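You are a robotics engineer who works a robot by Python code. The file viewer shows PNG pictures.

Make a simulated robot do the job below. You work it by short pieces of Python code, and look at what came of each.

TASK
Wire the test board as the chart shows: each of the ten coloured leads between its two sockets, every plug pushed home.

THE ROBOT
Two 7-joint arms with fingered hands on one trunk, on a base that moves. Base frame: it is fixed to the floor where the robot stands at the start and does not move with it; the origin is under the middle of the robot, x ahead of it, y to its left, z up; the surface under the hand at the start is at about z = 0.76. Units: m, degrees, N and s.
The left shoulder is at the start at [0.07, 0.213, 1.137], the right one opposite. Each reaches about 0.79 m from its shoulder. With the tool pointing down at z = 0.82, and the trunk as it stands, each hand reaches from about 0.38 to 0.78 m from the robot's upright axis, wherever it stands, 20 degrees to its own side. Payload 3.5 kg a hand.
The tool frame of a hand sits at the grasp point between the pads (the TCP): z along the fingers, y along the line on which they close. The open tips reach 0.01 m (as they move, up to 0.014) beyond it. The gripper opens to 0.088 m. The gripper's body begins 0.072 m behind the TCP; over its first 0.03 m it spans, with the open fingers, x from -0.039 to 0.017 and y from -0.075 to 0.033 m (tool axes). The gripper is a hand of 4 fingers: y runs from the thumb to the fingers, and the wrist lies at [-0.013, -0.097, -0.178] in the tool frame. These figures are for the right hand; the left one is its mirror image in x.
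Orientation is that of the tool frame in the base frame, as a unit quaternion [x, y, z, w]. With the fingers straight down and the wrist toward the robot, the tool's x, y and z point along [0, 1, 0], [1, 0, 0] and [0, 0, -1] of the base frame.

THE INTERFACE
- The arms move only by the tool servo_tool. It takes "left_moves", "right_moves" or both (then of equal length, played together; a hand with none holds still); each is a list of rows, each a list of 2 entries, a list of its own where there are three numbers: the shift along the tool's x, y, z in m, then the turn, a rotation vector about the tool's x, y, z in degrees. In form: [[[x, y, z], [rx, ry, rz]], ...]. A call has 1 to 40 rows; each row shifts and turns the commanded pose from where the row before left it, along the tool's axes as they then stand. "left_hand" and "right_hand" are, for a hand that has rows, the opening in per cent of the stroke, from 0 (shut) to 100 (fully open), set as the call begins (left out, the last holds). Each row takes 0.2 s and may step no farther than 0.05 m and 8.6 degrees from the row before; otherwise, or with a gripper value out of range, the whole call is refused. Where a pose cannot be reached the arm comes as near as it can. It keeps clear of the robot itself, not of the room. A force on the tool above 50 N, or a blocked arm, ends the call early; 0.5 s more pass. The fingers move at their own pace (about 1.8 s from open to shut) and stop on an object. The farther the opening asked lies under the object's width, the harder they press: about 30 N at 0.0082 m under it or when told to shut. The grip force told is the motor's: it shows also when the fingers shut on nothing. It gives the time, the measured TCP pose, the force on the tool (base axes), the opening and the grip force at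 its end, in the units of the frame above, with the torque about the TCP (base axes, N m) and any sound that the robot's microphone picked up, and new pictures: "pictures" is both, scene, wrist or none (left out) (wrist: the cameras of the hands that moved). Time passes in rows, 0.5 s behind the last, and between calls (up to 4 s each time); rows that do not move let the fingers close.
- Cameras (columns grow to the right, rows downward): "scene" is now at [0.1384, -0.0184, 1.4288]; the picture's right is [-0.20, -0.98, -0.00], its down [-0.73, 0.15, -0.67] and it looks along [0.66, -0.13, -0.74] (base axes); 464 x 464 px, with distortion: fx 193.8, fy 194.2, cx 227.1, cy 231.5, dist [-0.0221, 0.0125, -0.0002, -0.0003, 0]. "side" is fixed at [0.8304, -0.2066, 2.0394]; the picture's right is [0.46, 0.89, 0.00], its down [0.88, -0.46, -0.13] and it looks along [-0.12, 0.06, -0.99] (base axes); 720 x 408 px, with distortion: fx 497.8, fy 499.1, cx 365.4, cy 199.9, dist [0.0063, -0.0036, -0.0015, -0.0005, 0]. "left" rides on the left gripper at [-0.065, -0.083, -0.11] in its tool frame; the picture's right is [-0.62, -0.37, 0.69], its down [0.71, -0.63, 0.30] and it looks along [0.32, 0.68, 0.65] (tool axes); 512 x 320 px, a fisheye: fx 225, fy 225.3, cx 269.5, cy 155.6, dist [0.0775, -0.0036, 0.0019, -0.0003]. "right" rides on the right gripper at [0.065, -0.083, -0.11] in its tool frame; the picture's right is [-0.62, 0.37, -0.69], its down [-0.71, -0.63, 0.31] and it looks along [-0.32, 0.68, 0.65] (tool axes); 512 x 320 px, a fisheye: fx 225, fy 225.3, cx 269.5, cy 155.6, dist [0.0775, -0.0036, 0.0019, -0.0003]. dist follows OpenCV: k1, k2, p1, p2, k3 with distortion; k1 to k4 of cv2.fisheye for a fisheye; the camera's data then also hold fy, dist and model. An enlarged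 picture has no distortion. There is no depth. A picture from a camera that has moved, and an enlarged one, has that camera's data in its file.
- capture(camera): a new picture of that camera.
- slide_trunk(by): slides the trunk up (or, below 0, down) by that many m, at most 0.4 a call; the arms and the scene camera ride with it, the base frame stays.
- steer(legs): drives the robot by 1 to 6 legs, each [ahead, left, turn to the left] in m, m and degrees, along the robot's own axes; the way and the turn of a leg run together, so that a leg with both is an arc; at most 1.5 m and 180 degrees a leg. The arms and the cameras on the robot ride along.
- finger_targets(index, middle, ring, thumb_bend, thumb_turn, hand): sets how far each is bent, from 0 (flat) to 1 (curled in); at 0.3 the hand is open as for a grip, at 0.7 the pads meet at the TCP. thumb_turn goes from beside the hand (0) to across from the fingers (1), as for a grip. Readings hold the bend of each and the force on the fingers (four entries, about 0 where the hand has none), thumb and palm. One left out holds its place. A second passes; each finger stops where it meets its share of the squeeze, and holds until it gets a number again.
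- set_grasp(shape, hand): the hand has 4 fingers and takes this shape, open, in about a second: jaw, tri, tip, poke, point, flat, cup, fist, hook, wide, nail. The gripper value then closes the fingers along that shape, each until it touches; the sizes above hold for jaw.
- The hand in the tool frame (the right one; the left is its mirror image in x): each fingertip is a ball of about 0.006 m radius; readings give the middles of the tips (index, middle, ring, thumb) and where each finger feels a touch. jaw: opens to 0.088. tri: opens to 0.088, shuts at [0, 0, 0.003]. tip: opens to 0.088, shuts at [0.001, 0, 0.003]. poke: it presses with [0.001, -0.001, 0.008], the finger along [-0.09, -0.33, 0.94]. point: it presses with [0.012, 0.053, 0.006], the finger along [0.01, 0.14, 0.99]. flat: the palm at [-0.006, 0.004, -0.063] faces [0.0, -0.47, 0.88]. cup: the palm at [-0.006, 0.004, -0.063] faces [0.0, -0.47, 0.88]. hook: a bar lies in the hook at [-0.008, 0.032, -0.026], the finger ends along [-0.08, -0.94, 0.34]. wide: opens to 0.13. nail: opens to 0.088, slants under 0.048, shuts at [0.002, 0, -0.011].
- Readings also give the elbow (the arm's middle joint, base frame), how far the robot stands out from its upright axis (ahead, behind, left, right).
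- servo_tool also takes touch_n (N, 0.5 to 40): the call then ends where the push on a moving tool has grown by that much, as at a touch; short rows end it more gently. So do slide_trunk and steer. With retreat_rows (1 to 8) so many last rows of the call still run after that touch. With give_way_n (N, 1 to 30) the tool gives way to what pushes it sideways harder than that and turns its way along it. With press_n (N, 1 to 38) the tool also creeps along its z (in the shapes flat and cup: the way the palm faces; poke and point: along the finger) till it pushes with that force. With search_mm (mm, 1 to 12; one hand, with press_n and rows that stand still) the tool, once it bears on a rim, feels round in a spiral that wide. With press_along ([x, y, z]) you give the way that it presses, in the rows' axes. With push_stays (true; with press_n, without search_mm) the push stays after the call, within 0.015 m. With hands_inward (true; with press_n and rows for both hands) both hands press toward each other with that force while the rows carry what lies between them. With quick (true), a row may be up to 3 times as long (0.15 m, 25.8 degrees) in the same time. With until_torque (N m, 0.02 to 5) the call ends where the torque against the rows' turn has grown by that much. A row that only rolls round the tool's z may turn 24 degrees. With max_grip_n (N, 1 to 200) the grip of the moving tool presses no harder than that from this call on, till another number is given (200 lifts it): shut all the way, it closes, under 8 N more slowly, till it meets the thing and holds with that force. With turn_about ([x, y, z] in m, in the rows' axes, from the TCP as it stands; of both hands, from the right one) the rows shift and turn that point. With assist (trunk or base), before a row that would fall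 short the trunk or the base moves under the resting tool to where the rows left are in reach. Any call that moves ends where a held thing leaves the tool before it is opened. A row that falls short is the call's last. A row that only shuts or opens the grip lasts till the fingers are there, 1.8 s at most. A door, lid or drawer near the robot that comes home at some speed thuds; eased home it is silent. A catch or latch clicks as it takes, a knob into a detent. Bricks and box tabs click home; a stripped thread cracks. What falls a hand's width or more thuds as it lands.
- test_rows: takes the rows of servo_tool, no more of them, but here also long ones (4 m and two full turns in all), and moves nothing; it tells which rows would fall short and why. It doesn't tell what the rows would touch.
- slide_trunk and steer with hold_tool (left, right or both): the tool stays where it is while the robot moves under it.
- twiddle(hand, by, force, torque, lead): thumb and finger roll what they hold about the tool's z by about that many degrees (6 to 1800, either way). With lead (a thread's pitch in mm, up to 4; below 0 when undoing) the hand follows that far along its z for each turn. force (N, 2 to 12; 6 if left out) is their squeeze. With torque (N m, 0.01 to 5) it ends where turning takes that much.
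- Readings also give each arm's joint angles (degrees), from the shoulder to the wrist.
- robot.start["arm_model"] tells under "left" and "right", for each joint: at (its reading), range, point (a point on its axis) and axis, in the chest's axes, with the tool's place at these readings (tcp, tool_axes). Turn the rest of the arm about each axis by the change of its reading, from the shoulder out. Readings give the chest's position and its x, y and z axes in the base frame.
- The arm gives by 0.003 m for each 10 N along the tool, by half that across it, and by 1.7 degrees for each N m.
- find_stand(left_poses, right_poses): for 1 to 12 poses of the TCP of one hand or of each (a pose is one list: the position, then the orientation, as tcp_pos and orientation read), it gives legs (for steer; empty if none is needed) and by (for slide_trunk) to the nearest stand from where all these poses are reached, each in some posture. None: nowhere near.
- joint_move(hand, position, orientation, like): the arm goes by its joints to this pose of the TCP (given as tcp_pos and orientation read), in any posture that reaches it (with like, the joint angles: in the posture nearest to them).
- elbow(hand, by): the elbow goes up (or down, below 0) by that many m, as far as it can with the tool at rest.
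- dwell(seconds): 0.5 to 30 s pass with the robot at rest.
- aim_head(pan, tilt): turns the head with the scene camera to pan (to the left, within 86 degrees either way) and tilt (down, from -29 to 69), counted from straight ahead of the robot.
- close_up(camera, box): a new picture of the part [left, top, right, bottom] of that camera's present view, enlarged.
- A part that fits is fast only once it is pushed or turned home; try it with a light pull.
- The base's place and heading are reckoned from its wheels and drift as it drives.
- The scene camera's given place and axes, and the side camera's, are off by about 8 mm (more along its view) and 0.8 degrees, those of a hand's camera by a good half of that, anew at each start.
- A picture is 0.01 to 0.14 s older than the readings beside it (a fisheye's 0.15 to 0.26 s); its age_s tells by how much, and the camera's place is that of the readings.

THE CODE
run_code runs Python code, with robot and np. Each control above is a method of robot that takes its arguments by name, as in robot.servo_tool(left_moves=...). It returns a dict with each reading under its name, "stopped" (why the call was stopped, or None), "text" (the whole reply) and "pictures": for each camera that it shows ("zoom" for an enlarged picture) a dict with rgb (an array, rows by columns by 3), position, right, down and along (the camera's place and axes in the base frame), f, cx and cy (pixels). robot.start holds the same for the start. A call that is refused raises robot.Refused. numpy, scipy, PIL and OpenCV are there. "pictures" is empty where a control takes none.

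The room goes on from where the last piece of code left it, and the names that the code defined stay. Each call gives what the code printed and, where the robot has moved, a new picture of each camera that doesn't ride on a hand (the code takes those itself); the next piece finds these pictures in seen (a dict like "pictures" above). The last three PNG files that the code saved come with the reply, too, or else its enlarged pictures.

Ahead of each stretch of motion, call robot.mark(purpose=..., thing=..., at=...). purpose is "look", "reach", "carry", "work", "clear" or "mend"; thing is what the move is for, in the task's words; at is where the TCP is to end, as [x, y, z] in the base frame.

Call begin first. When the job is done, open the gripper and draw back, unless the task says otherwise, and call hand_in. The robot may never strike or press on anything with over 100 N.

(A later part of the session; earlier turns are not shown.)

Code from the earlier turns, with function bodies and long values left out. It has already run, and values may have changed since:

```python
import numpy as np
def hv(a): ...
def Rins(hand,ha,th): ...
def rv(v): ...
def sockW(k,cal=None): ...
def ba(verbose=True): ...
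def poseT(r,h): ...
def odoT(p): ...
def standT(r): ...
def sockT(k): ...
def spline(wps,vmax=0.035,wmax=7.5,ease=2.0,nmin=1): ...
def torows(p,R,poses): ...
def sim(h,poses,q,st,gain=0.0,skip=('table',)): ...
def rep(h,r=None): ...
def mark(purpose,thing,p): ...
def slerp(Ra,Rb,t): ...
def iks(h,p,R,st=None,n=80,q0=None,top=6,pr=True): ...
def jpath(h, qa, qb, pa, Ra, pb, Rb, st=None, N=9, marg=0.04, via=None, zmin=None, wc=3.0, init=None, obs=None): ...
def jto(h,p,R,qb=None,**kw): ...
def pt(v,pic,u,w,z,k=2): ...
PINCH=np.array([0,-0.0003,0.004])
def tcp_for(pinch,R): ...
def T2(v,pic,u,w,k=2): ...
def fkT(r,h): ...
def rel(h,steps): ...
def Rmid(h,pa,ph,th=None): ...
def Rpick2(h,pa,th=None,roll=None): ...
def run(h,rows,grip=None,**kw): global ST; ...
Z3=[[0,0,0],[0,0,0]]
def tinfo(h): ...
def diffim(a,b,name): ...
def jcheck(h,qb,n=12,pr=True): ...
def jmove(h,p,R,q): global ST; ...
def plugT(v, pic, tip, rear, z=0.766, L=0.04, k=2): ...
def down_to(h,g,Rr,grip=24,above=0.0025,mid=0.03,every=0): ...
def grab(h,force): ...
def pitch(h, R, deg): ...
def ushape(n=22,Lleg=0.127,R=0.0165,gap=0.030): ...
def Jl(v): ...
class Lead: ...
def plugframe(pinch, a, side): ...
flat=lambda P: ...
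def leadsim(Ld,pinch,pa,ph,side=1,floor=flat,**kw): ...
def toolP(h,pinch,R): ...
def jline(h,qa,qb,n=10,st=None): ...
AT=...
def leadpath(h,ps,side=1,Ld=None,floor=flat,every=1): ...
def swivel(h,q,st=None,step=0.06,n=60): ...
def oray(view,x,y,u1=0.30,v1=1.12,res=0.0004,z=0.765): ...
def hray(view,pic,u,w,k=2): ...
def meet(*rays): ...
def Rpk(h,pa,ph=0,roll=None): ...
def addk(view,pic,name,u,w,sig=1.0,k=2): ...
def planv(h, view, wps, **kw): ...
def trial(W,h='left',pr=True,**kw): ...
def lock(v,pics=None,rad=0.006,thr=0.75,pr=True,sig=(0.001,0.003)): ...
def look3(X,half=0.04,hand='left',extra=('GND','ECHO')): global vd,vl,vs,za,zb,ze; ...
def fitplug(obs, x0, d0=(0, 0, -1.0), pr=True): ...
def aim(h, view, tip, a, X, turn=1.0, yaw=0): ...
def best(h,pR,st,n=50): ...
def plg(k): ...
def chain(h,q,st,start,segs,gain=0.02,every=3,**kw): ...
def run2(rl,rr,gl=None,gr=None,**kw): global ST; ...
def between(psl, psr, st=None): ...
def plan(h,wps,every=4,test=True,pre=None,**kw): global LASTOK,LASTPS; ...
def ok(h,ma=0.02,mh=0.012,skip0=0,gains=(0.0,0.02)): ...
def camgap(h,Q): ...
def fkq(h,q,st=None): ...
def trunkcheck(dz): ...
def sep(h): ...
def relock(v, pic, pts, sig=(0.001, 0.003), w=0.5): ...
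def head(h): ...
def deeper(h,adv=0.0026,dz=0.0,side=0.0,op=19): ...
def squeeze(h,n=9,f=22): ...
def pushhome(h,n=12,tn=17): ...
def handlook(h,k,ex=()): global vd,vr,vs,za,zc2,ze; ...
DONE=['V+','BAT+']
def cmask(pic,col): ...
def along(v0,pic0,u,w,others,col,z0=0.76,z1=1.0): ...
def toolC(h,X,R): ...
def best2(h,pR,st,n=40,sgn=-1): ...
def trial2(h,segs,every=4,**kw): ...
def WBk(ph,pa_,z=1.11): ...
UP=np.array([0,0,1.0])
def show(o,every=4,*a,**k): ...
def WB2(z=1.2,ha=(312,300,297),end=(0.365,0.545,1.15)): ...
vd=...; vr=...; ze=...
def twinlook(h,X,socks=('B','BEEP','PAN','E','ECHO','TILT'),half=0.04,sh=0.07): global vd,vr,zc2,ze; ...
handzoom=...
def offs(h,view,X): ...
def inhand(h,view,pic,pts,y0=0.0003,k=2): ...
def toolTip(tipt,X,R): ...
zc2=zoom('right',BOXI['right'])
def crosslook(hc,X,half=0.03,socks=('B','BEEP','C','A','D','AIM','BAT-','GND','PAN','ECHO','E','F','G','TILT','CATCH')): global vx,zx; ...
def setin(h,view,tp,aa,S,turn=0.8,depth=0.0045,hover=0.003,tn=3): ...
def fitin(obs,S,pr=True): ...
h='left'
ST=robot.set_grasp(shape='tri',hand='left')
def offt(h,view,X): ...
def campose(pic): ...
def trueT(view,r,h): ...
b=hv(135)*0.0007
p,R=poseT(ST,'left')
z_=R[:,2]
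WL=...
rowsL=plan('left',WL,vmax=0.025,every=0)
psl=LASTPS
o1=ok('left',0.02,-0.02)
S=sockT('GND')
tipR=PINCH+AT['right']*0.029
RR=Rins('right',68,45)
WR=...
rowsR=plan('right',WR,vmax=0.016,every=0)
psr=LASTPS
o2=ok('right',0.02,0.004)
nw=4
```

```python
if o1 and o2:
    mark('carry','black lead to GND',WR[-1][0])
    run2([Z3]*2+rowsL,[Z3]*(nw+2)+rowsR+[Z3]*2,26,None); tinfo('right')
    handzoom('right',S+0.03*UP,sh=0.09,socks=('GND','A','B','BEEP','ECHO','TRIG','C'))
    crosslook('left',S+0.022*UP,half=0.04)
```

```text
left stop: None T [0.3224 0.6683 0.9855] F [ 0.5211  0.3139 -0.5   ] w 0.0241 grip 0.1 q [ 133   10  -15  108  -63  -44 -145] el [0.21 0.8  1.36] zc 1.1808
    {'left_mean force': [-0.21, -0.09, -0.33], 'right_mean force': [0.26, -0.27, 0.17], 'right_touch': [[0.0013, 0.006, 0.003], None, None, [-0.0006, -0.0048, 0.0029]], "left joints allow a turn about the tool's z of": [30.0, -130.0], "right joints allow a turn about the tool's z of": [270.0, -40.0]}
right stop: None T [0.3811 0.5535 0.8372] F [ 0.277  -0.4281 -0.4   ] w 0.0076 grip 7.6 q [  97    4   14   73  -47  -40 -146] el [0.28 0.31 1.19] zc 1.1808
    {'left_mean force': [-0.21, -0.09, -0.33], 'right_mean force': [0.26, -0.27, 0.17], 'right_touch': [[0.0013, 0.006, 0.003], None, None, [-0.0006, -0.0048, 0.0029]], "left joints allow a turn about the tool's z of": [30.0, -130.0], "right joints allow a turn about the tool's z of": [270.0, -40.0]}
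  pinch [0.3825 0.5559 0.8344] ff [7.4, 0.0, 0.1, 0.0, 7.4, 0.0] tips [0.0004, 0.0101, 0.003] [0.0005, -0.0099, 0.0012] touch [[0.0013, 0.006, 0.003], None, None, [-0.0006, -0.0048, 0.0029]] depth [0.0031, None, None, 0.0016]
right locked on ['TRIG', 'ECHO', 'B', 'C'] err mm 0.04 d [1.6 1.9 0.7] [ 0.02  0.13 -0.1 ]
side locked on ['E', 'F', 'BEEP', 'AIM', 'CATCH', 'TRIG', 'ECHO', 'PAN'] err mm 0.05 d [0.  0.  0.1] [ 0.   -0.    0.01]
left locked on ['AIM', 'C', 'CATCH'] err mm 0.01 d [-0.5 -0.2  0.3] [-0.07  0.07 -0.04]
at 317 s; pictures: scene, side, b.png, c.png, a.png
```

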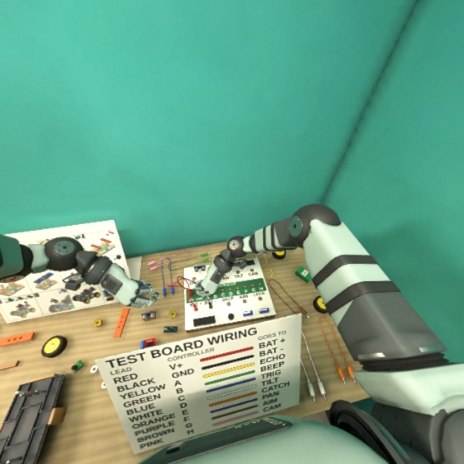

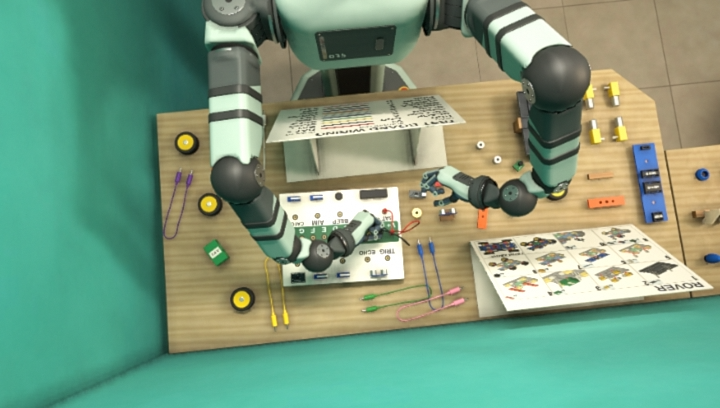

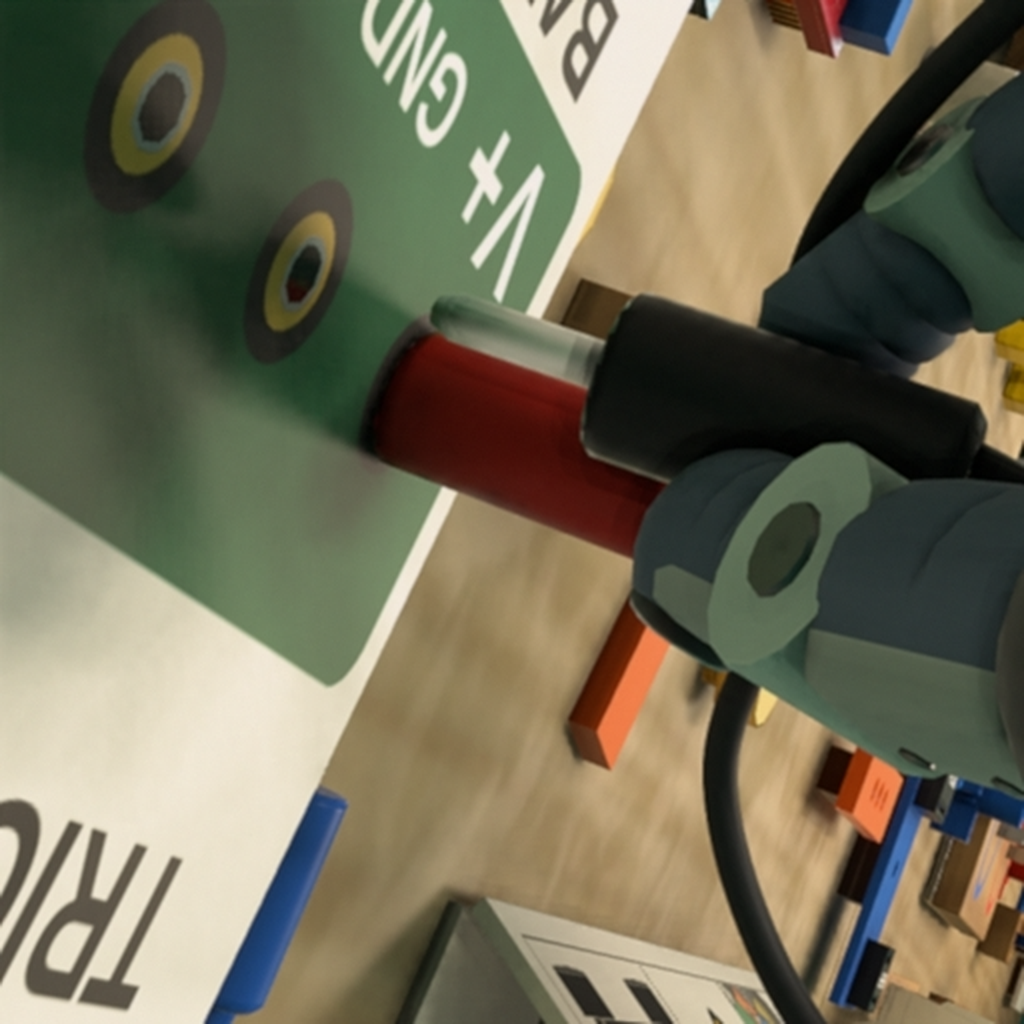

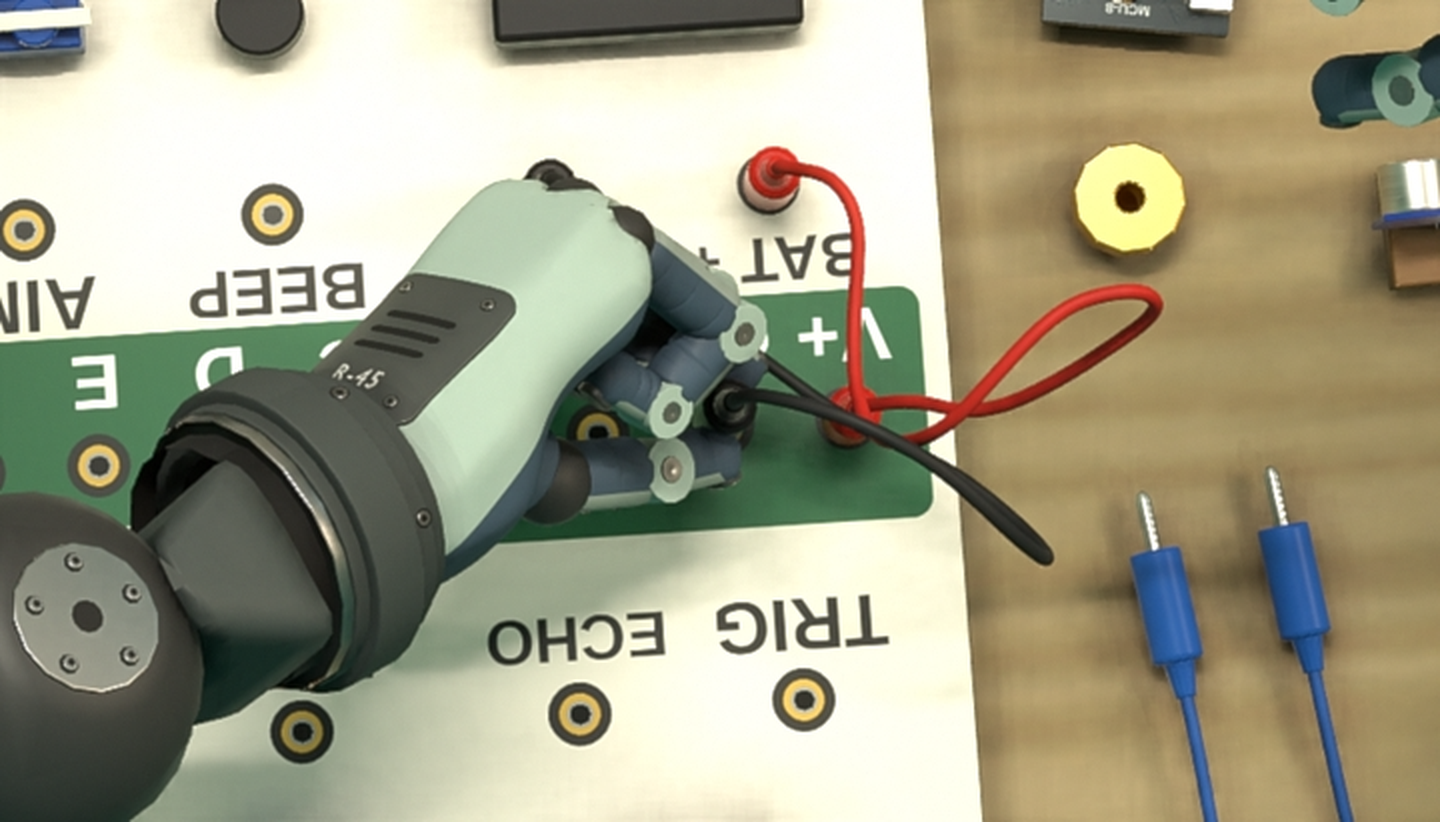

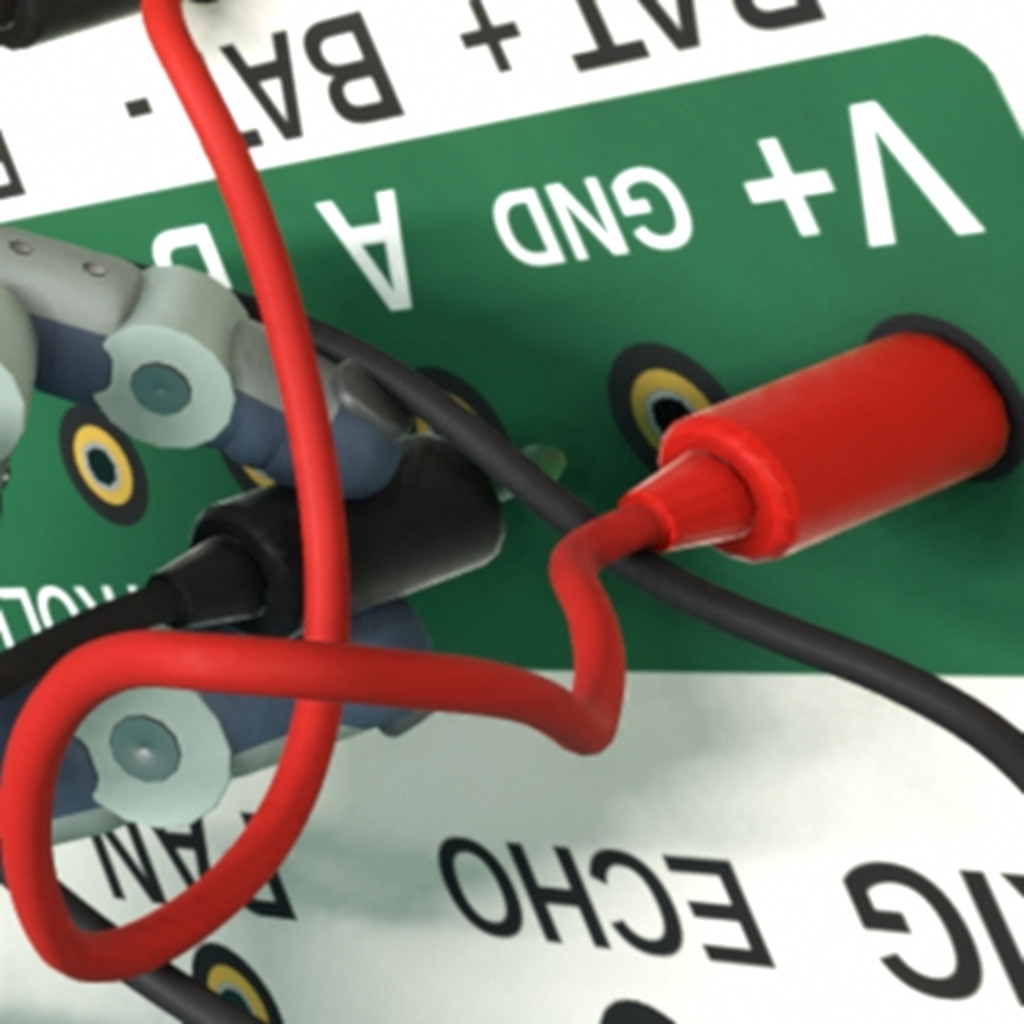

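```python
relock(vr,zc2,{'GND':(303,271),'A':(162,105)})
relock(vx,zx,{'GND':(668,413),'C':(102,466)})
obs=[(vr,zc2,'tip',432,312),(vr,zc2,'face',612,372),(vr,zc2,'sil',680,303),(vr,zc2,'sil',950,395),(vr,zc2,'sil',630,472),(vd,ze,'rear',732,405),(vx,zx,'tip',566,461),(vx,zx,'rear',245,573),(vx,zx,'boot',165,600)]
tp,aa=fitplug(obs,S+0.008*UP); print((tp-S)*1000)
tp2,aa2=fitplug(obs[:6],S+0.008*UP); print((tp2-S)*1000)
```

```text
relock right [1.5 2.1 0.8] [-0.07  0.05 -0.12] {'GND': [-0.0, 0.1], 'A': [-1.0, -0.5]}
relock left [0.4 0.2 0.4] [-0.13  0.04 -0.17] {'GND': [1.6, 1.6], 'C': [-1.4, -3.7]}
plug tip [0.3834 0.5551 0.8093] dir [ 0.032 -0.05  -0.998] tilt 3.4 heading -57 max res mm 0.52
[ 0.1103 -1.803  11.8163]
plug tip [0.3837 0.5527 0.8098] dir [ 0.047 -0.125 -0.991] tilt 7.7 heading -69 max res mm 0.13
[ 0.4048 -4.2321 12.3235]
at 317 s; pictures: none, as the robot has not moved
```

```python
def hoverto(h,view,tp,aa,S,hover=0.003,turn=0.8,n=3):
    p0,R0=poseT(ST,h); pt_,Rt=trueT(view,ST,h)
    ax=np.cross(aa,-UP); s=np.linalg.norm(ax); M=rv(ax/max(s,1e-9)*np.arcsin(min(s,1))*turn)
    p1=S+hover*UP+M@(pt_-tp); d=p1-pt_
    ps=[(p0+np.r_[d[:2]*min(1,(i+1)/(n-0.9)),d[2]*(i+1)/n],slerp(R0,M@R0,min(1,(i+1)/(n-0.9)))) for i in range(n)]
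    print('move',np.round(d*1000,1)); return torows(p0,R0,ps)
rows=hoverto('right',vr,tp,aa,S)
mark('carry','black lead to GND',poseT(ST,'right')[0]-0.009*UP)
run('right',rows+[Z3]*2)
handzoom('right',S+0.03*UP,sh=0.03,socks=('GND','A','B','BEEP','ECHO','TRIG','C'))
crosslook('left',S+0.015*UP,half=0.03)
```

```text
move [ 0.6  0.7 -8.8]
right stop: None T [0.3814 0.5558 0.8298] F [-0.5947 -0.1279  0.9   ] w 0.0076 grip 8.0 q [  92    6   17   68  -49  -44 -146] el [0.28 0.3  1.16] zc 1.1808
    {'left_mean force': [0.2, -0.11, 0.04], 'right_mean force': [0.08, -0.28, 0.53], 'right_touch': [[0.0013, 0.0063, 0.0031], None, None, [0.0, -0.0054, 0.0034]], "right joints allow a turn about the tool's z of": [210.0, -50.0]}
right locked on ['TRIG', 'ECHO', 'A', 'B', 'C'] err mm 0.03 d [2.1 1.3 1.1] [-0.02  0.05 -0.15]
side locked on ['E', 'F', 'G', 'BEEP', 'AIM', 'CATCH', 'TRIG', 'ECHO', 'PAN'] err mm 0.08 d [0.  0.  0.2] [ 0.   -0.01  0.02]
left locked on ['CATCH', 'AIM'] err mm 0.01 d [-0.4 -0.   0.4] [-0.08  0.09 -0.06]
at 319 s; pictures: scene, side, b.png, c.png, a.png
```

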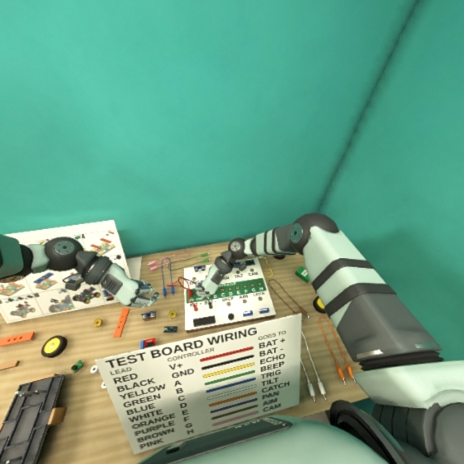

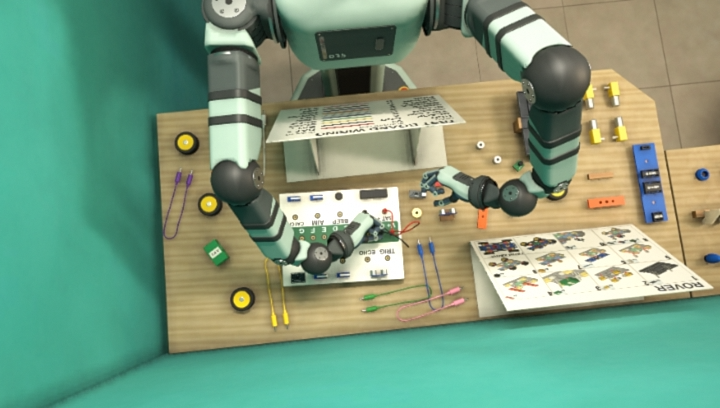

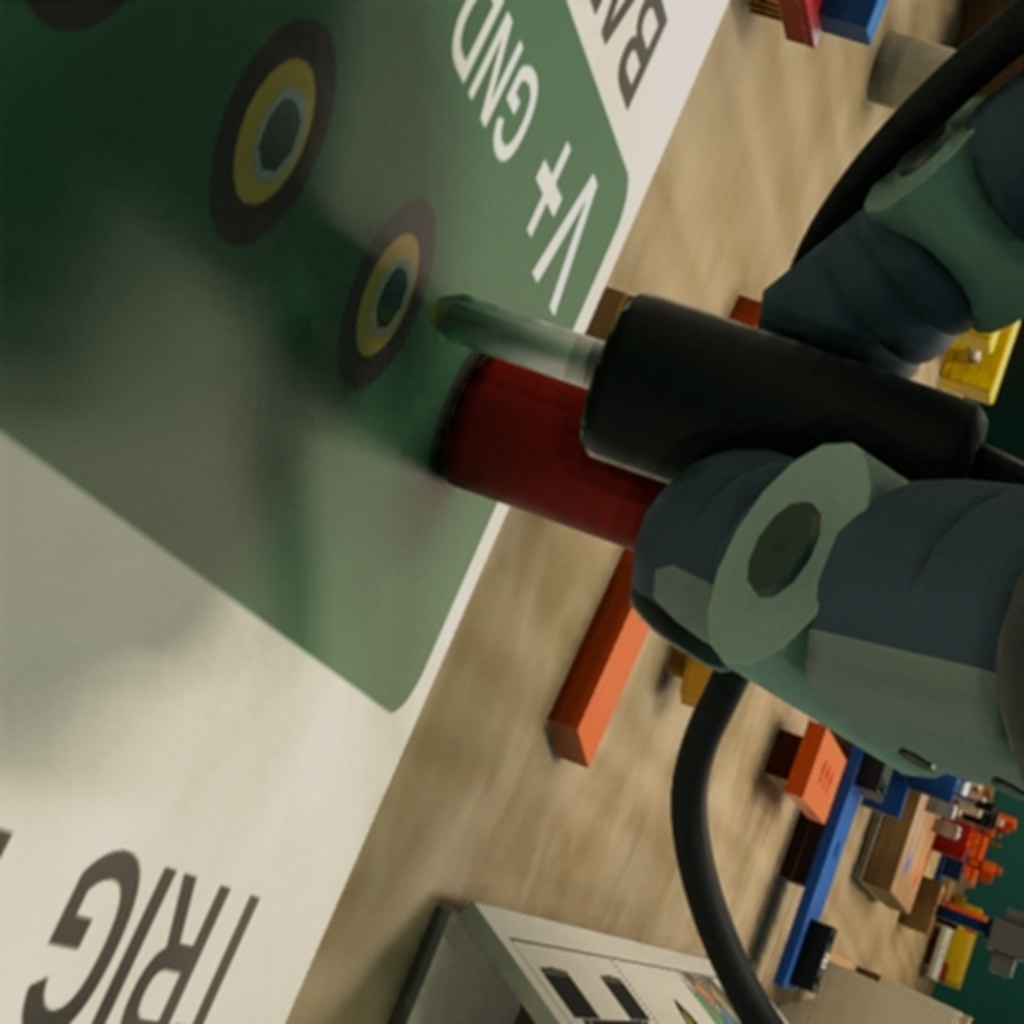

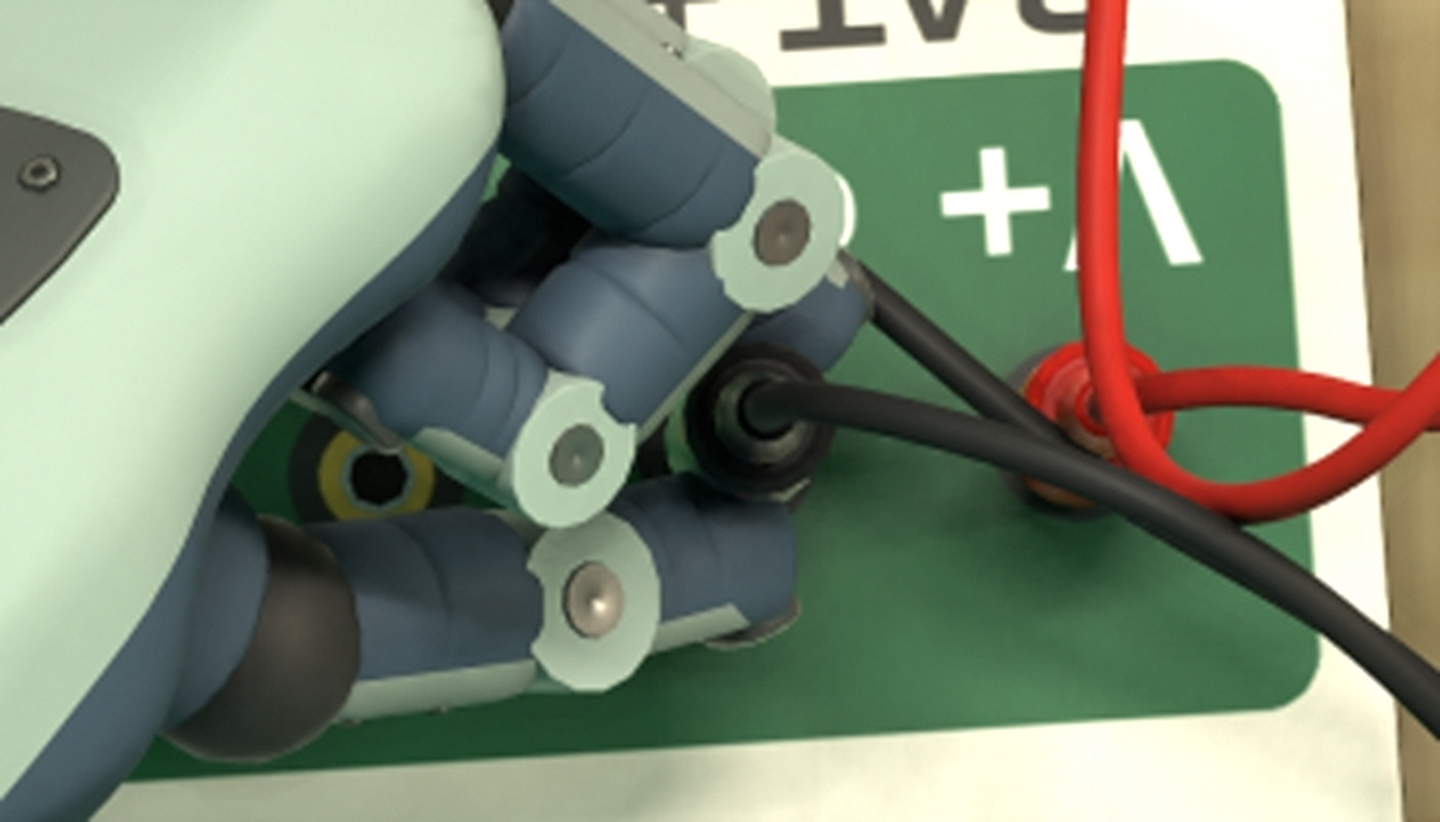

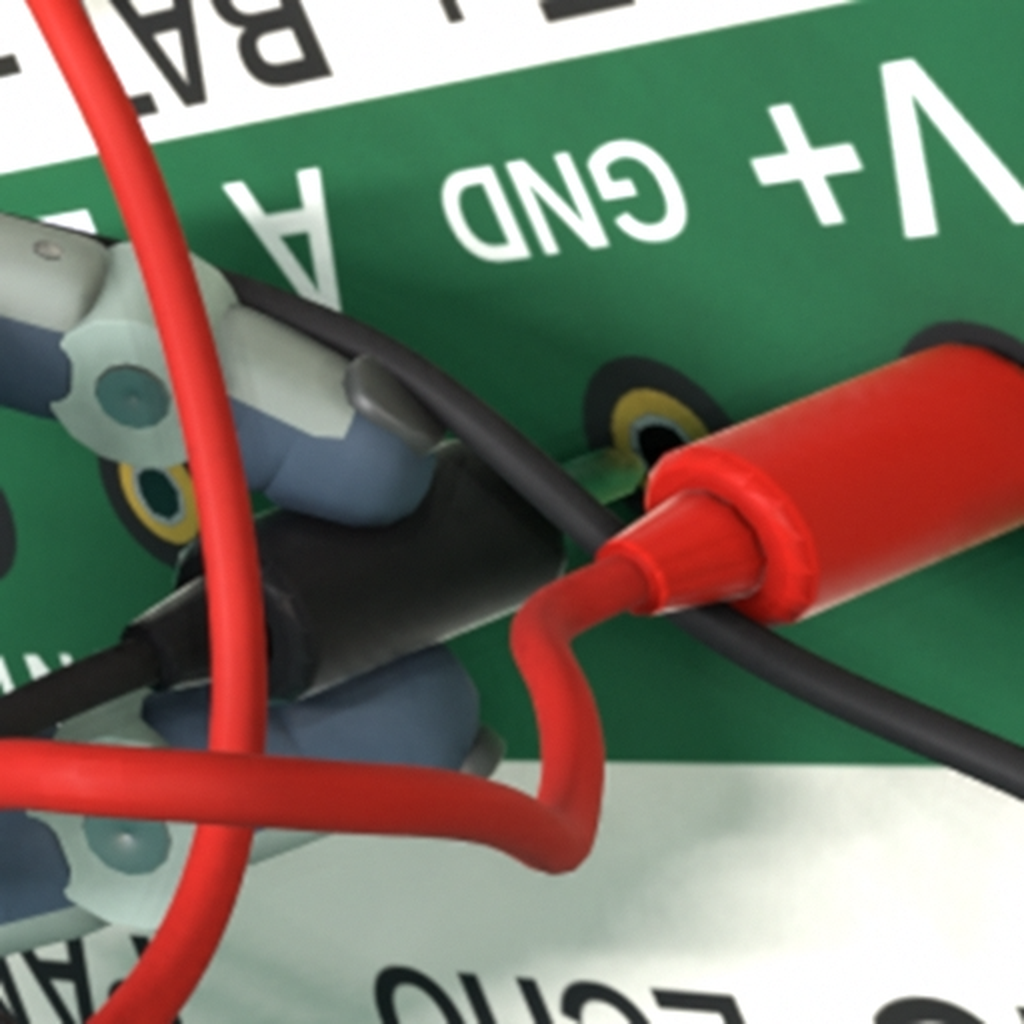

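```python
relock(vr,zc2,{'GND':(391,296),'A':(280,134)})
relock(vx,zx,{'GND':(661,447),'B':(158,493)})
obs=[(vr,zc2,'tip',432,312),(vr,zc2,'face',612,372),(vr,zc2,'sil',680,303),(vr,zc2,'sil',950,395),(vr,zc2,'sil',630,472),(vd,ze,'rear',760,420),(vd,ze,'face',742,433),(vx,zx,'tip',648,466),(vx,zx,'rear',245,612),(vx,zx,'boot',140,655)]
tp,aa=fitplug(obs,S+0.003*UP); print((tp-S)*1000)
```

```text
relock right [2.1 1.5 1.3] [-0.24 -0.03 -0.1 ] {'GND': [0.1, -0.2], 'A': [-1.6, -1.1]}
relock left [0.1 0.3 0.3] [-0.11  0.11 -0.11] {'GND': [1.1, 1.7], 'B': [-1.1, -3.3]}
plug tip [0.3833 0.558  0.8008] dir [ 0.004  0.004 -1.   ] tilt 0.3 heading 45 max res mm 0.61
[0.0316 1.0668 3.2411]
at 319 s; pictures: none, as the robot has not moved
```

```python
h='right'
mark('work','black lead plug into GND',poseT(ST,h)[0]-0.01*UP)
run(h,rel(h,[(0,-0.001,-0.0005),(0,0,-0.001)]+[(0,0,-0.0015)]*6)+[Z3],touch_n=5); tinfo(h)
handzoom('right',S+0.03*UP,sh=0.03,socks=('GND','A','B','BEEP','ECHO','TRIG','C'))
crosslook('left',S+0.015*UP,half=0.03)
```

```text
right stop: None T [0.383  0.5558 0.8195] F [ 0.2034 -0.2421  3.7   ] w 0.0076 grip 7.6 q [  90    6   17   65  -49  -44 -146] el [0.28 0.3  1.16] zc 1.1808
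    {'right_touch': [[0.0007, 0.0053, 0.0038], None, None, [0.0003, -0.0055, 0.002]], "right joints allow a turn about the tool's z of": [220.0, -50.0]}
  pinch [0.3843 0.5584 0.8167] ff [8.0, 0.1, 0.0, 0.0, 7.4, 0.1] tips [0.0004, 0.0101, 0.003] [0.0001, -0.0101, 0.0015] touch [[0.0007, 0.0053, 0.0038], None, None, [0.0003, -0.0055, 0.002]] depth [0.0029, None, None, 0.0018]
right locked on ['A', 'TRIG', 'ECHO', 'B', 'C'] err mm 0.08 d [3.  1.5 1.3] [ 0.03  0.07 -0.06]
side locked on ['E', 'F', 'G', 'BEEP', 'AIM', 'CATCH', 'TRIG', 'ECHO', 'PAN'] err mm 0.07 d [0.  0.  0.2] [ 0.   -0.01  0.02]
left locked on ['CATCH', 'AIM', 'BEEP'] err mm 0.07 d [-0.   0.   0.3] [-0.13  0.06 -0.14]
at 321 s; pictures: scene, side, b.png, c.png, a.png
```

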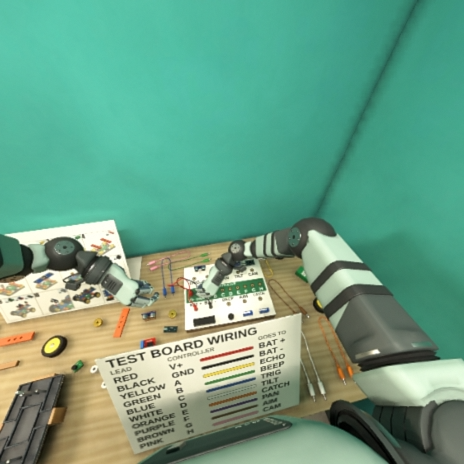

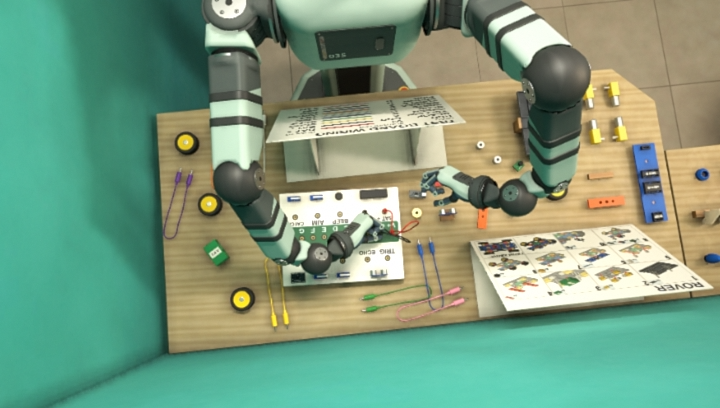

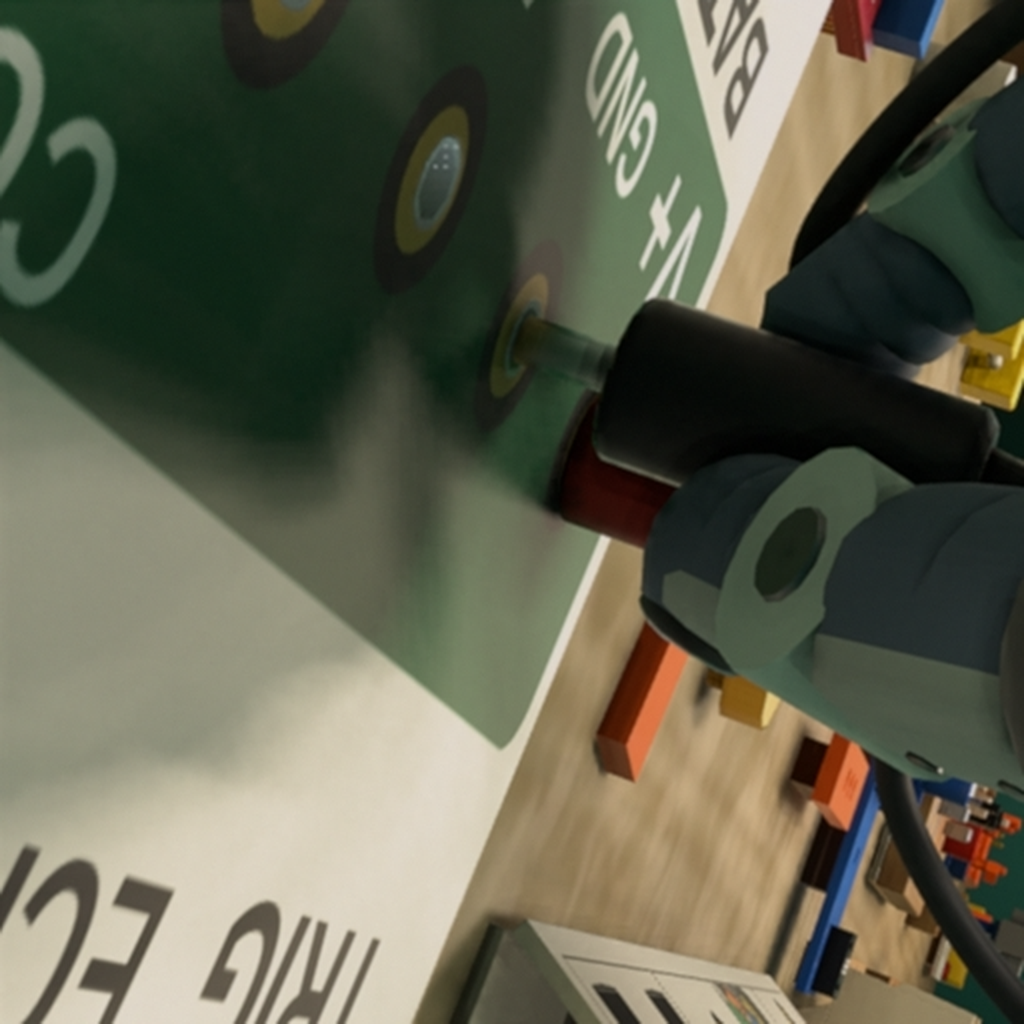

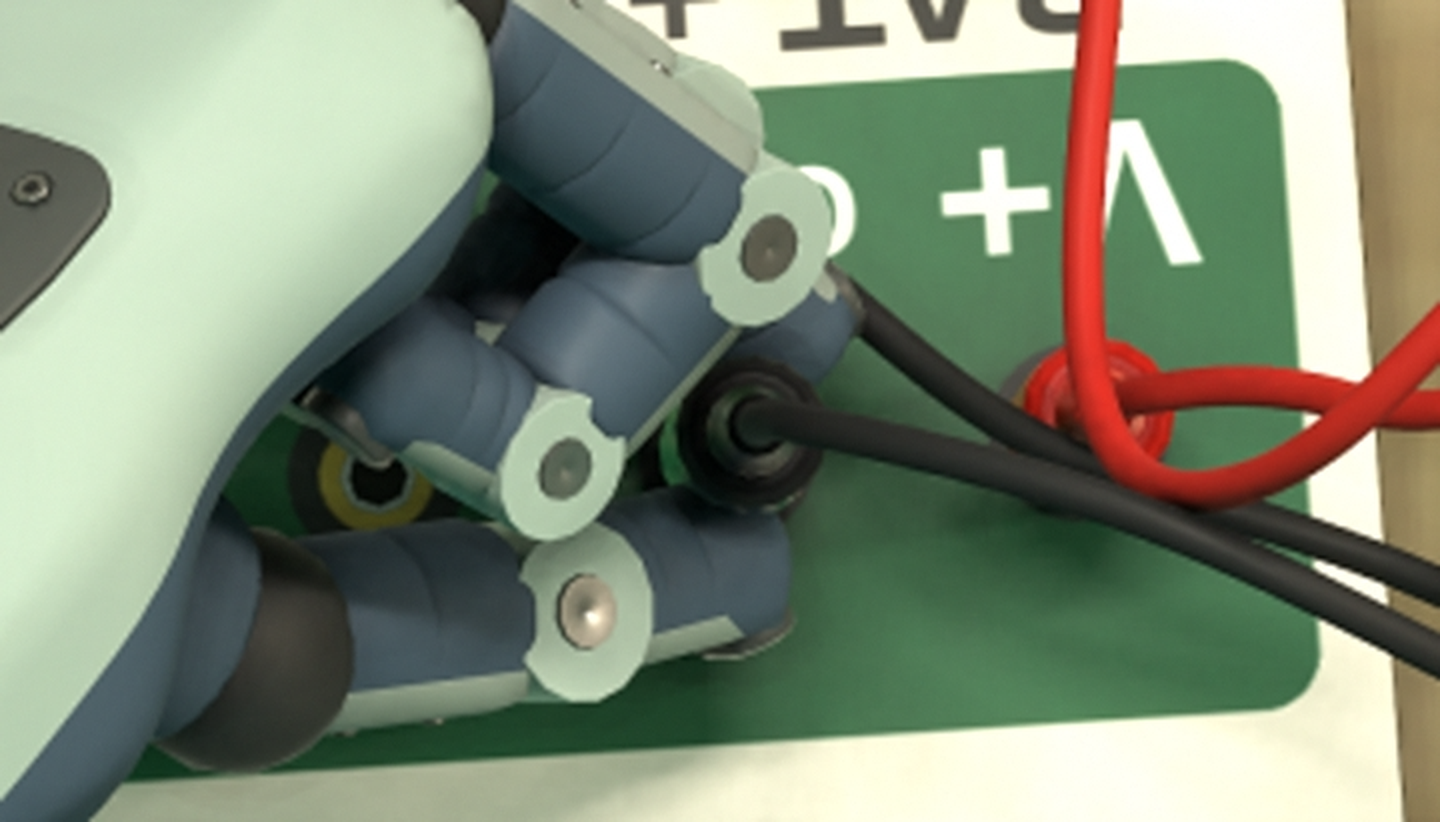

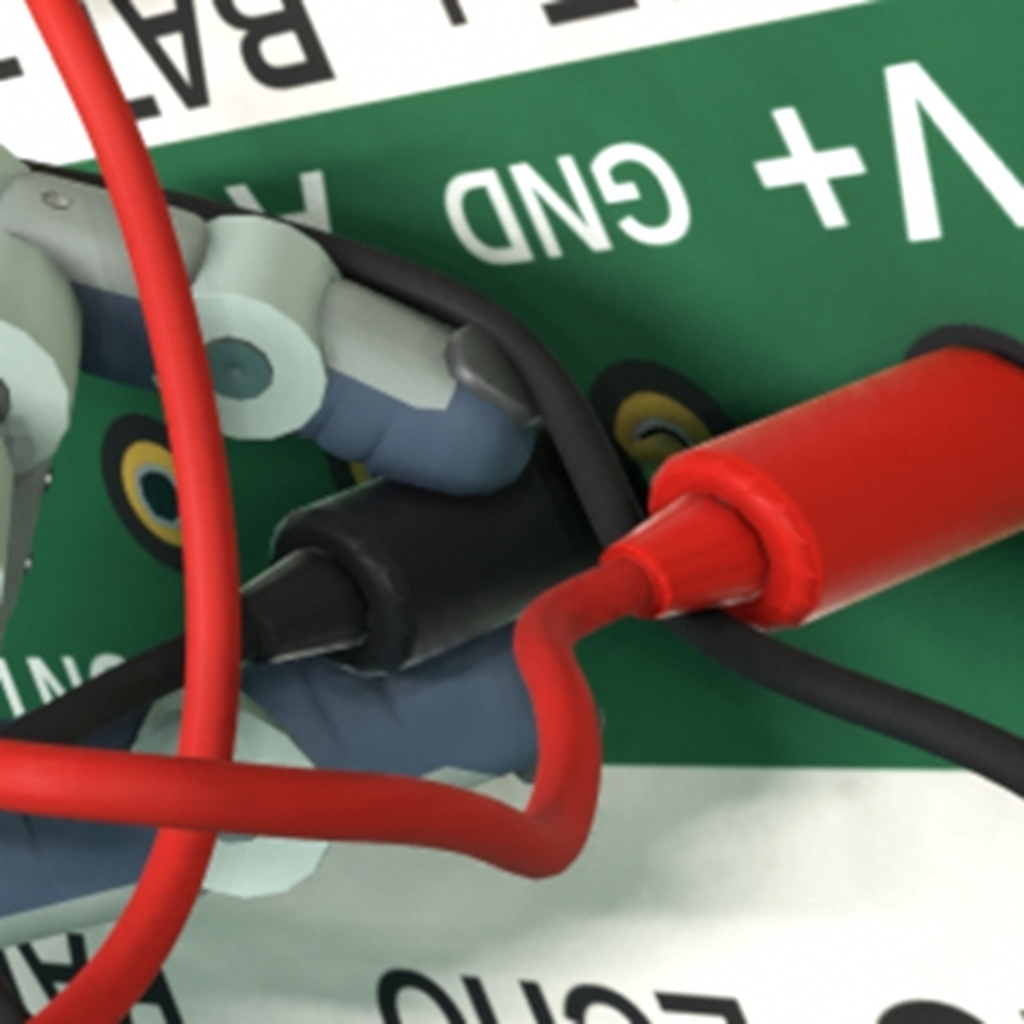

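```python
b=-hv(68)*0.0005
run(h,[Z3]*2+rel(h,[(b[0],b[1],-0.0015)]*3+[(0,0,-0.0015)]*8)+[Z3],grip=0,max_grip_n=20,touch_n=16); tinfo(h); print('heard',ST.get('heard'))
handzoom('right',S+0.03*UP,sh=0.03,socks=('GND','A','B','BEEP','ECHO','TRIG','C'))
crosslook('left',S+0.015*UP,half=0.03)
```

```text
right stop: None T [0.3828 0.5549 0.8075] F [-3.1768 -0.3974 15.    ] w 0.0065 grip 19.8 q [  87    6   18   62  -49  -46 -146] el [0.27 0.3  1.14] zc 1.1799
    {'right_touch': [[-0.0003, 0.007, 0.0032], None, None, [-0.0031, -0.0036, 0.0018]], "right joints allow a turn about the tool's z of": [220.0, -50.0], 'heard': 'snap'}
  pinch [0.3841 0.5575 0.8048] ff [21.1, 0.0, 0.0, 0.0, 19.2, 0.0] tips [0.0004, 0.0101, 0.003] [-0.0039, -0.0079, 0.0022] touch [[-0.0003, 0.007, 0.0032], None, None, [-0.0031, -0.0036, 0.0018]] depth [0.0017, None, None, -0.0009]
heard snap
right locked on ['ECHO', 'B', 'C'] err mm 0.02 d [1.8 1.4 0.6] [-0.01  0.09 -0.11]
side locked on ['E', 'F', 'G', 'BEEP', 'AIM', 'CATCH', 'TRIG', 'ECHO', 'PAN'] err mm 0.08 d [0.  0.  0.2] [ 0.   -0.01  0.02]
left locked on ['BEEP', 'CATCH', 'AIM'] err mm 0.04 d [-0.1 -0.7  0.5] [-0.07  0.01 -0.  ]
at 324 s; pictures: scene, side, b.png, c.png, a.png
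```

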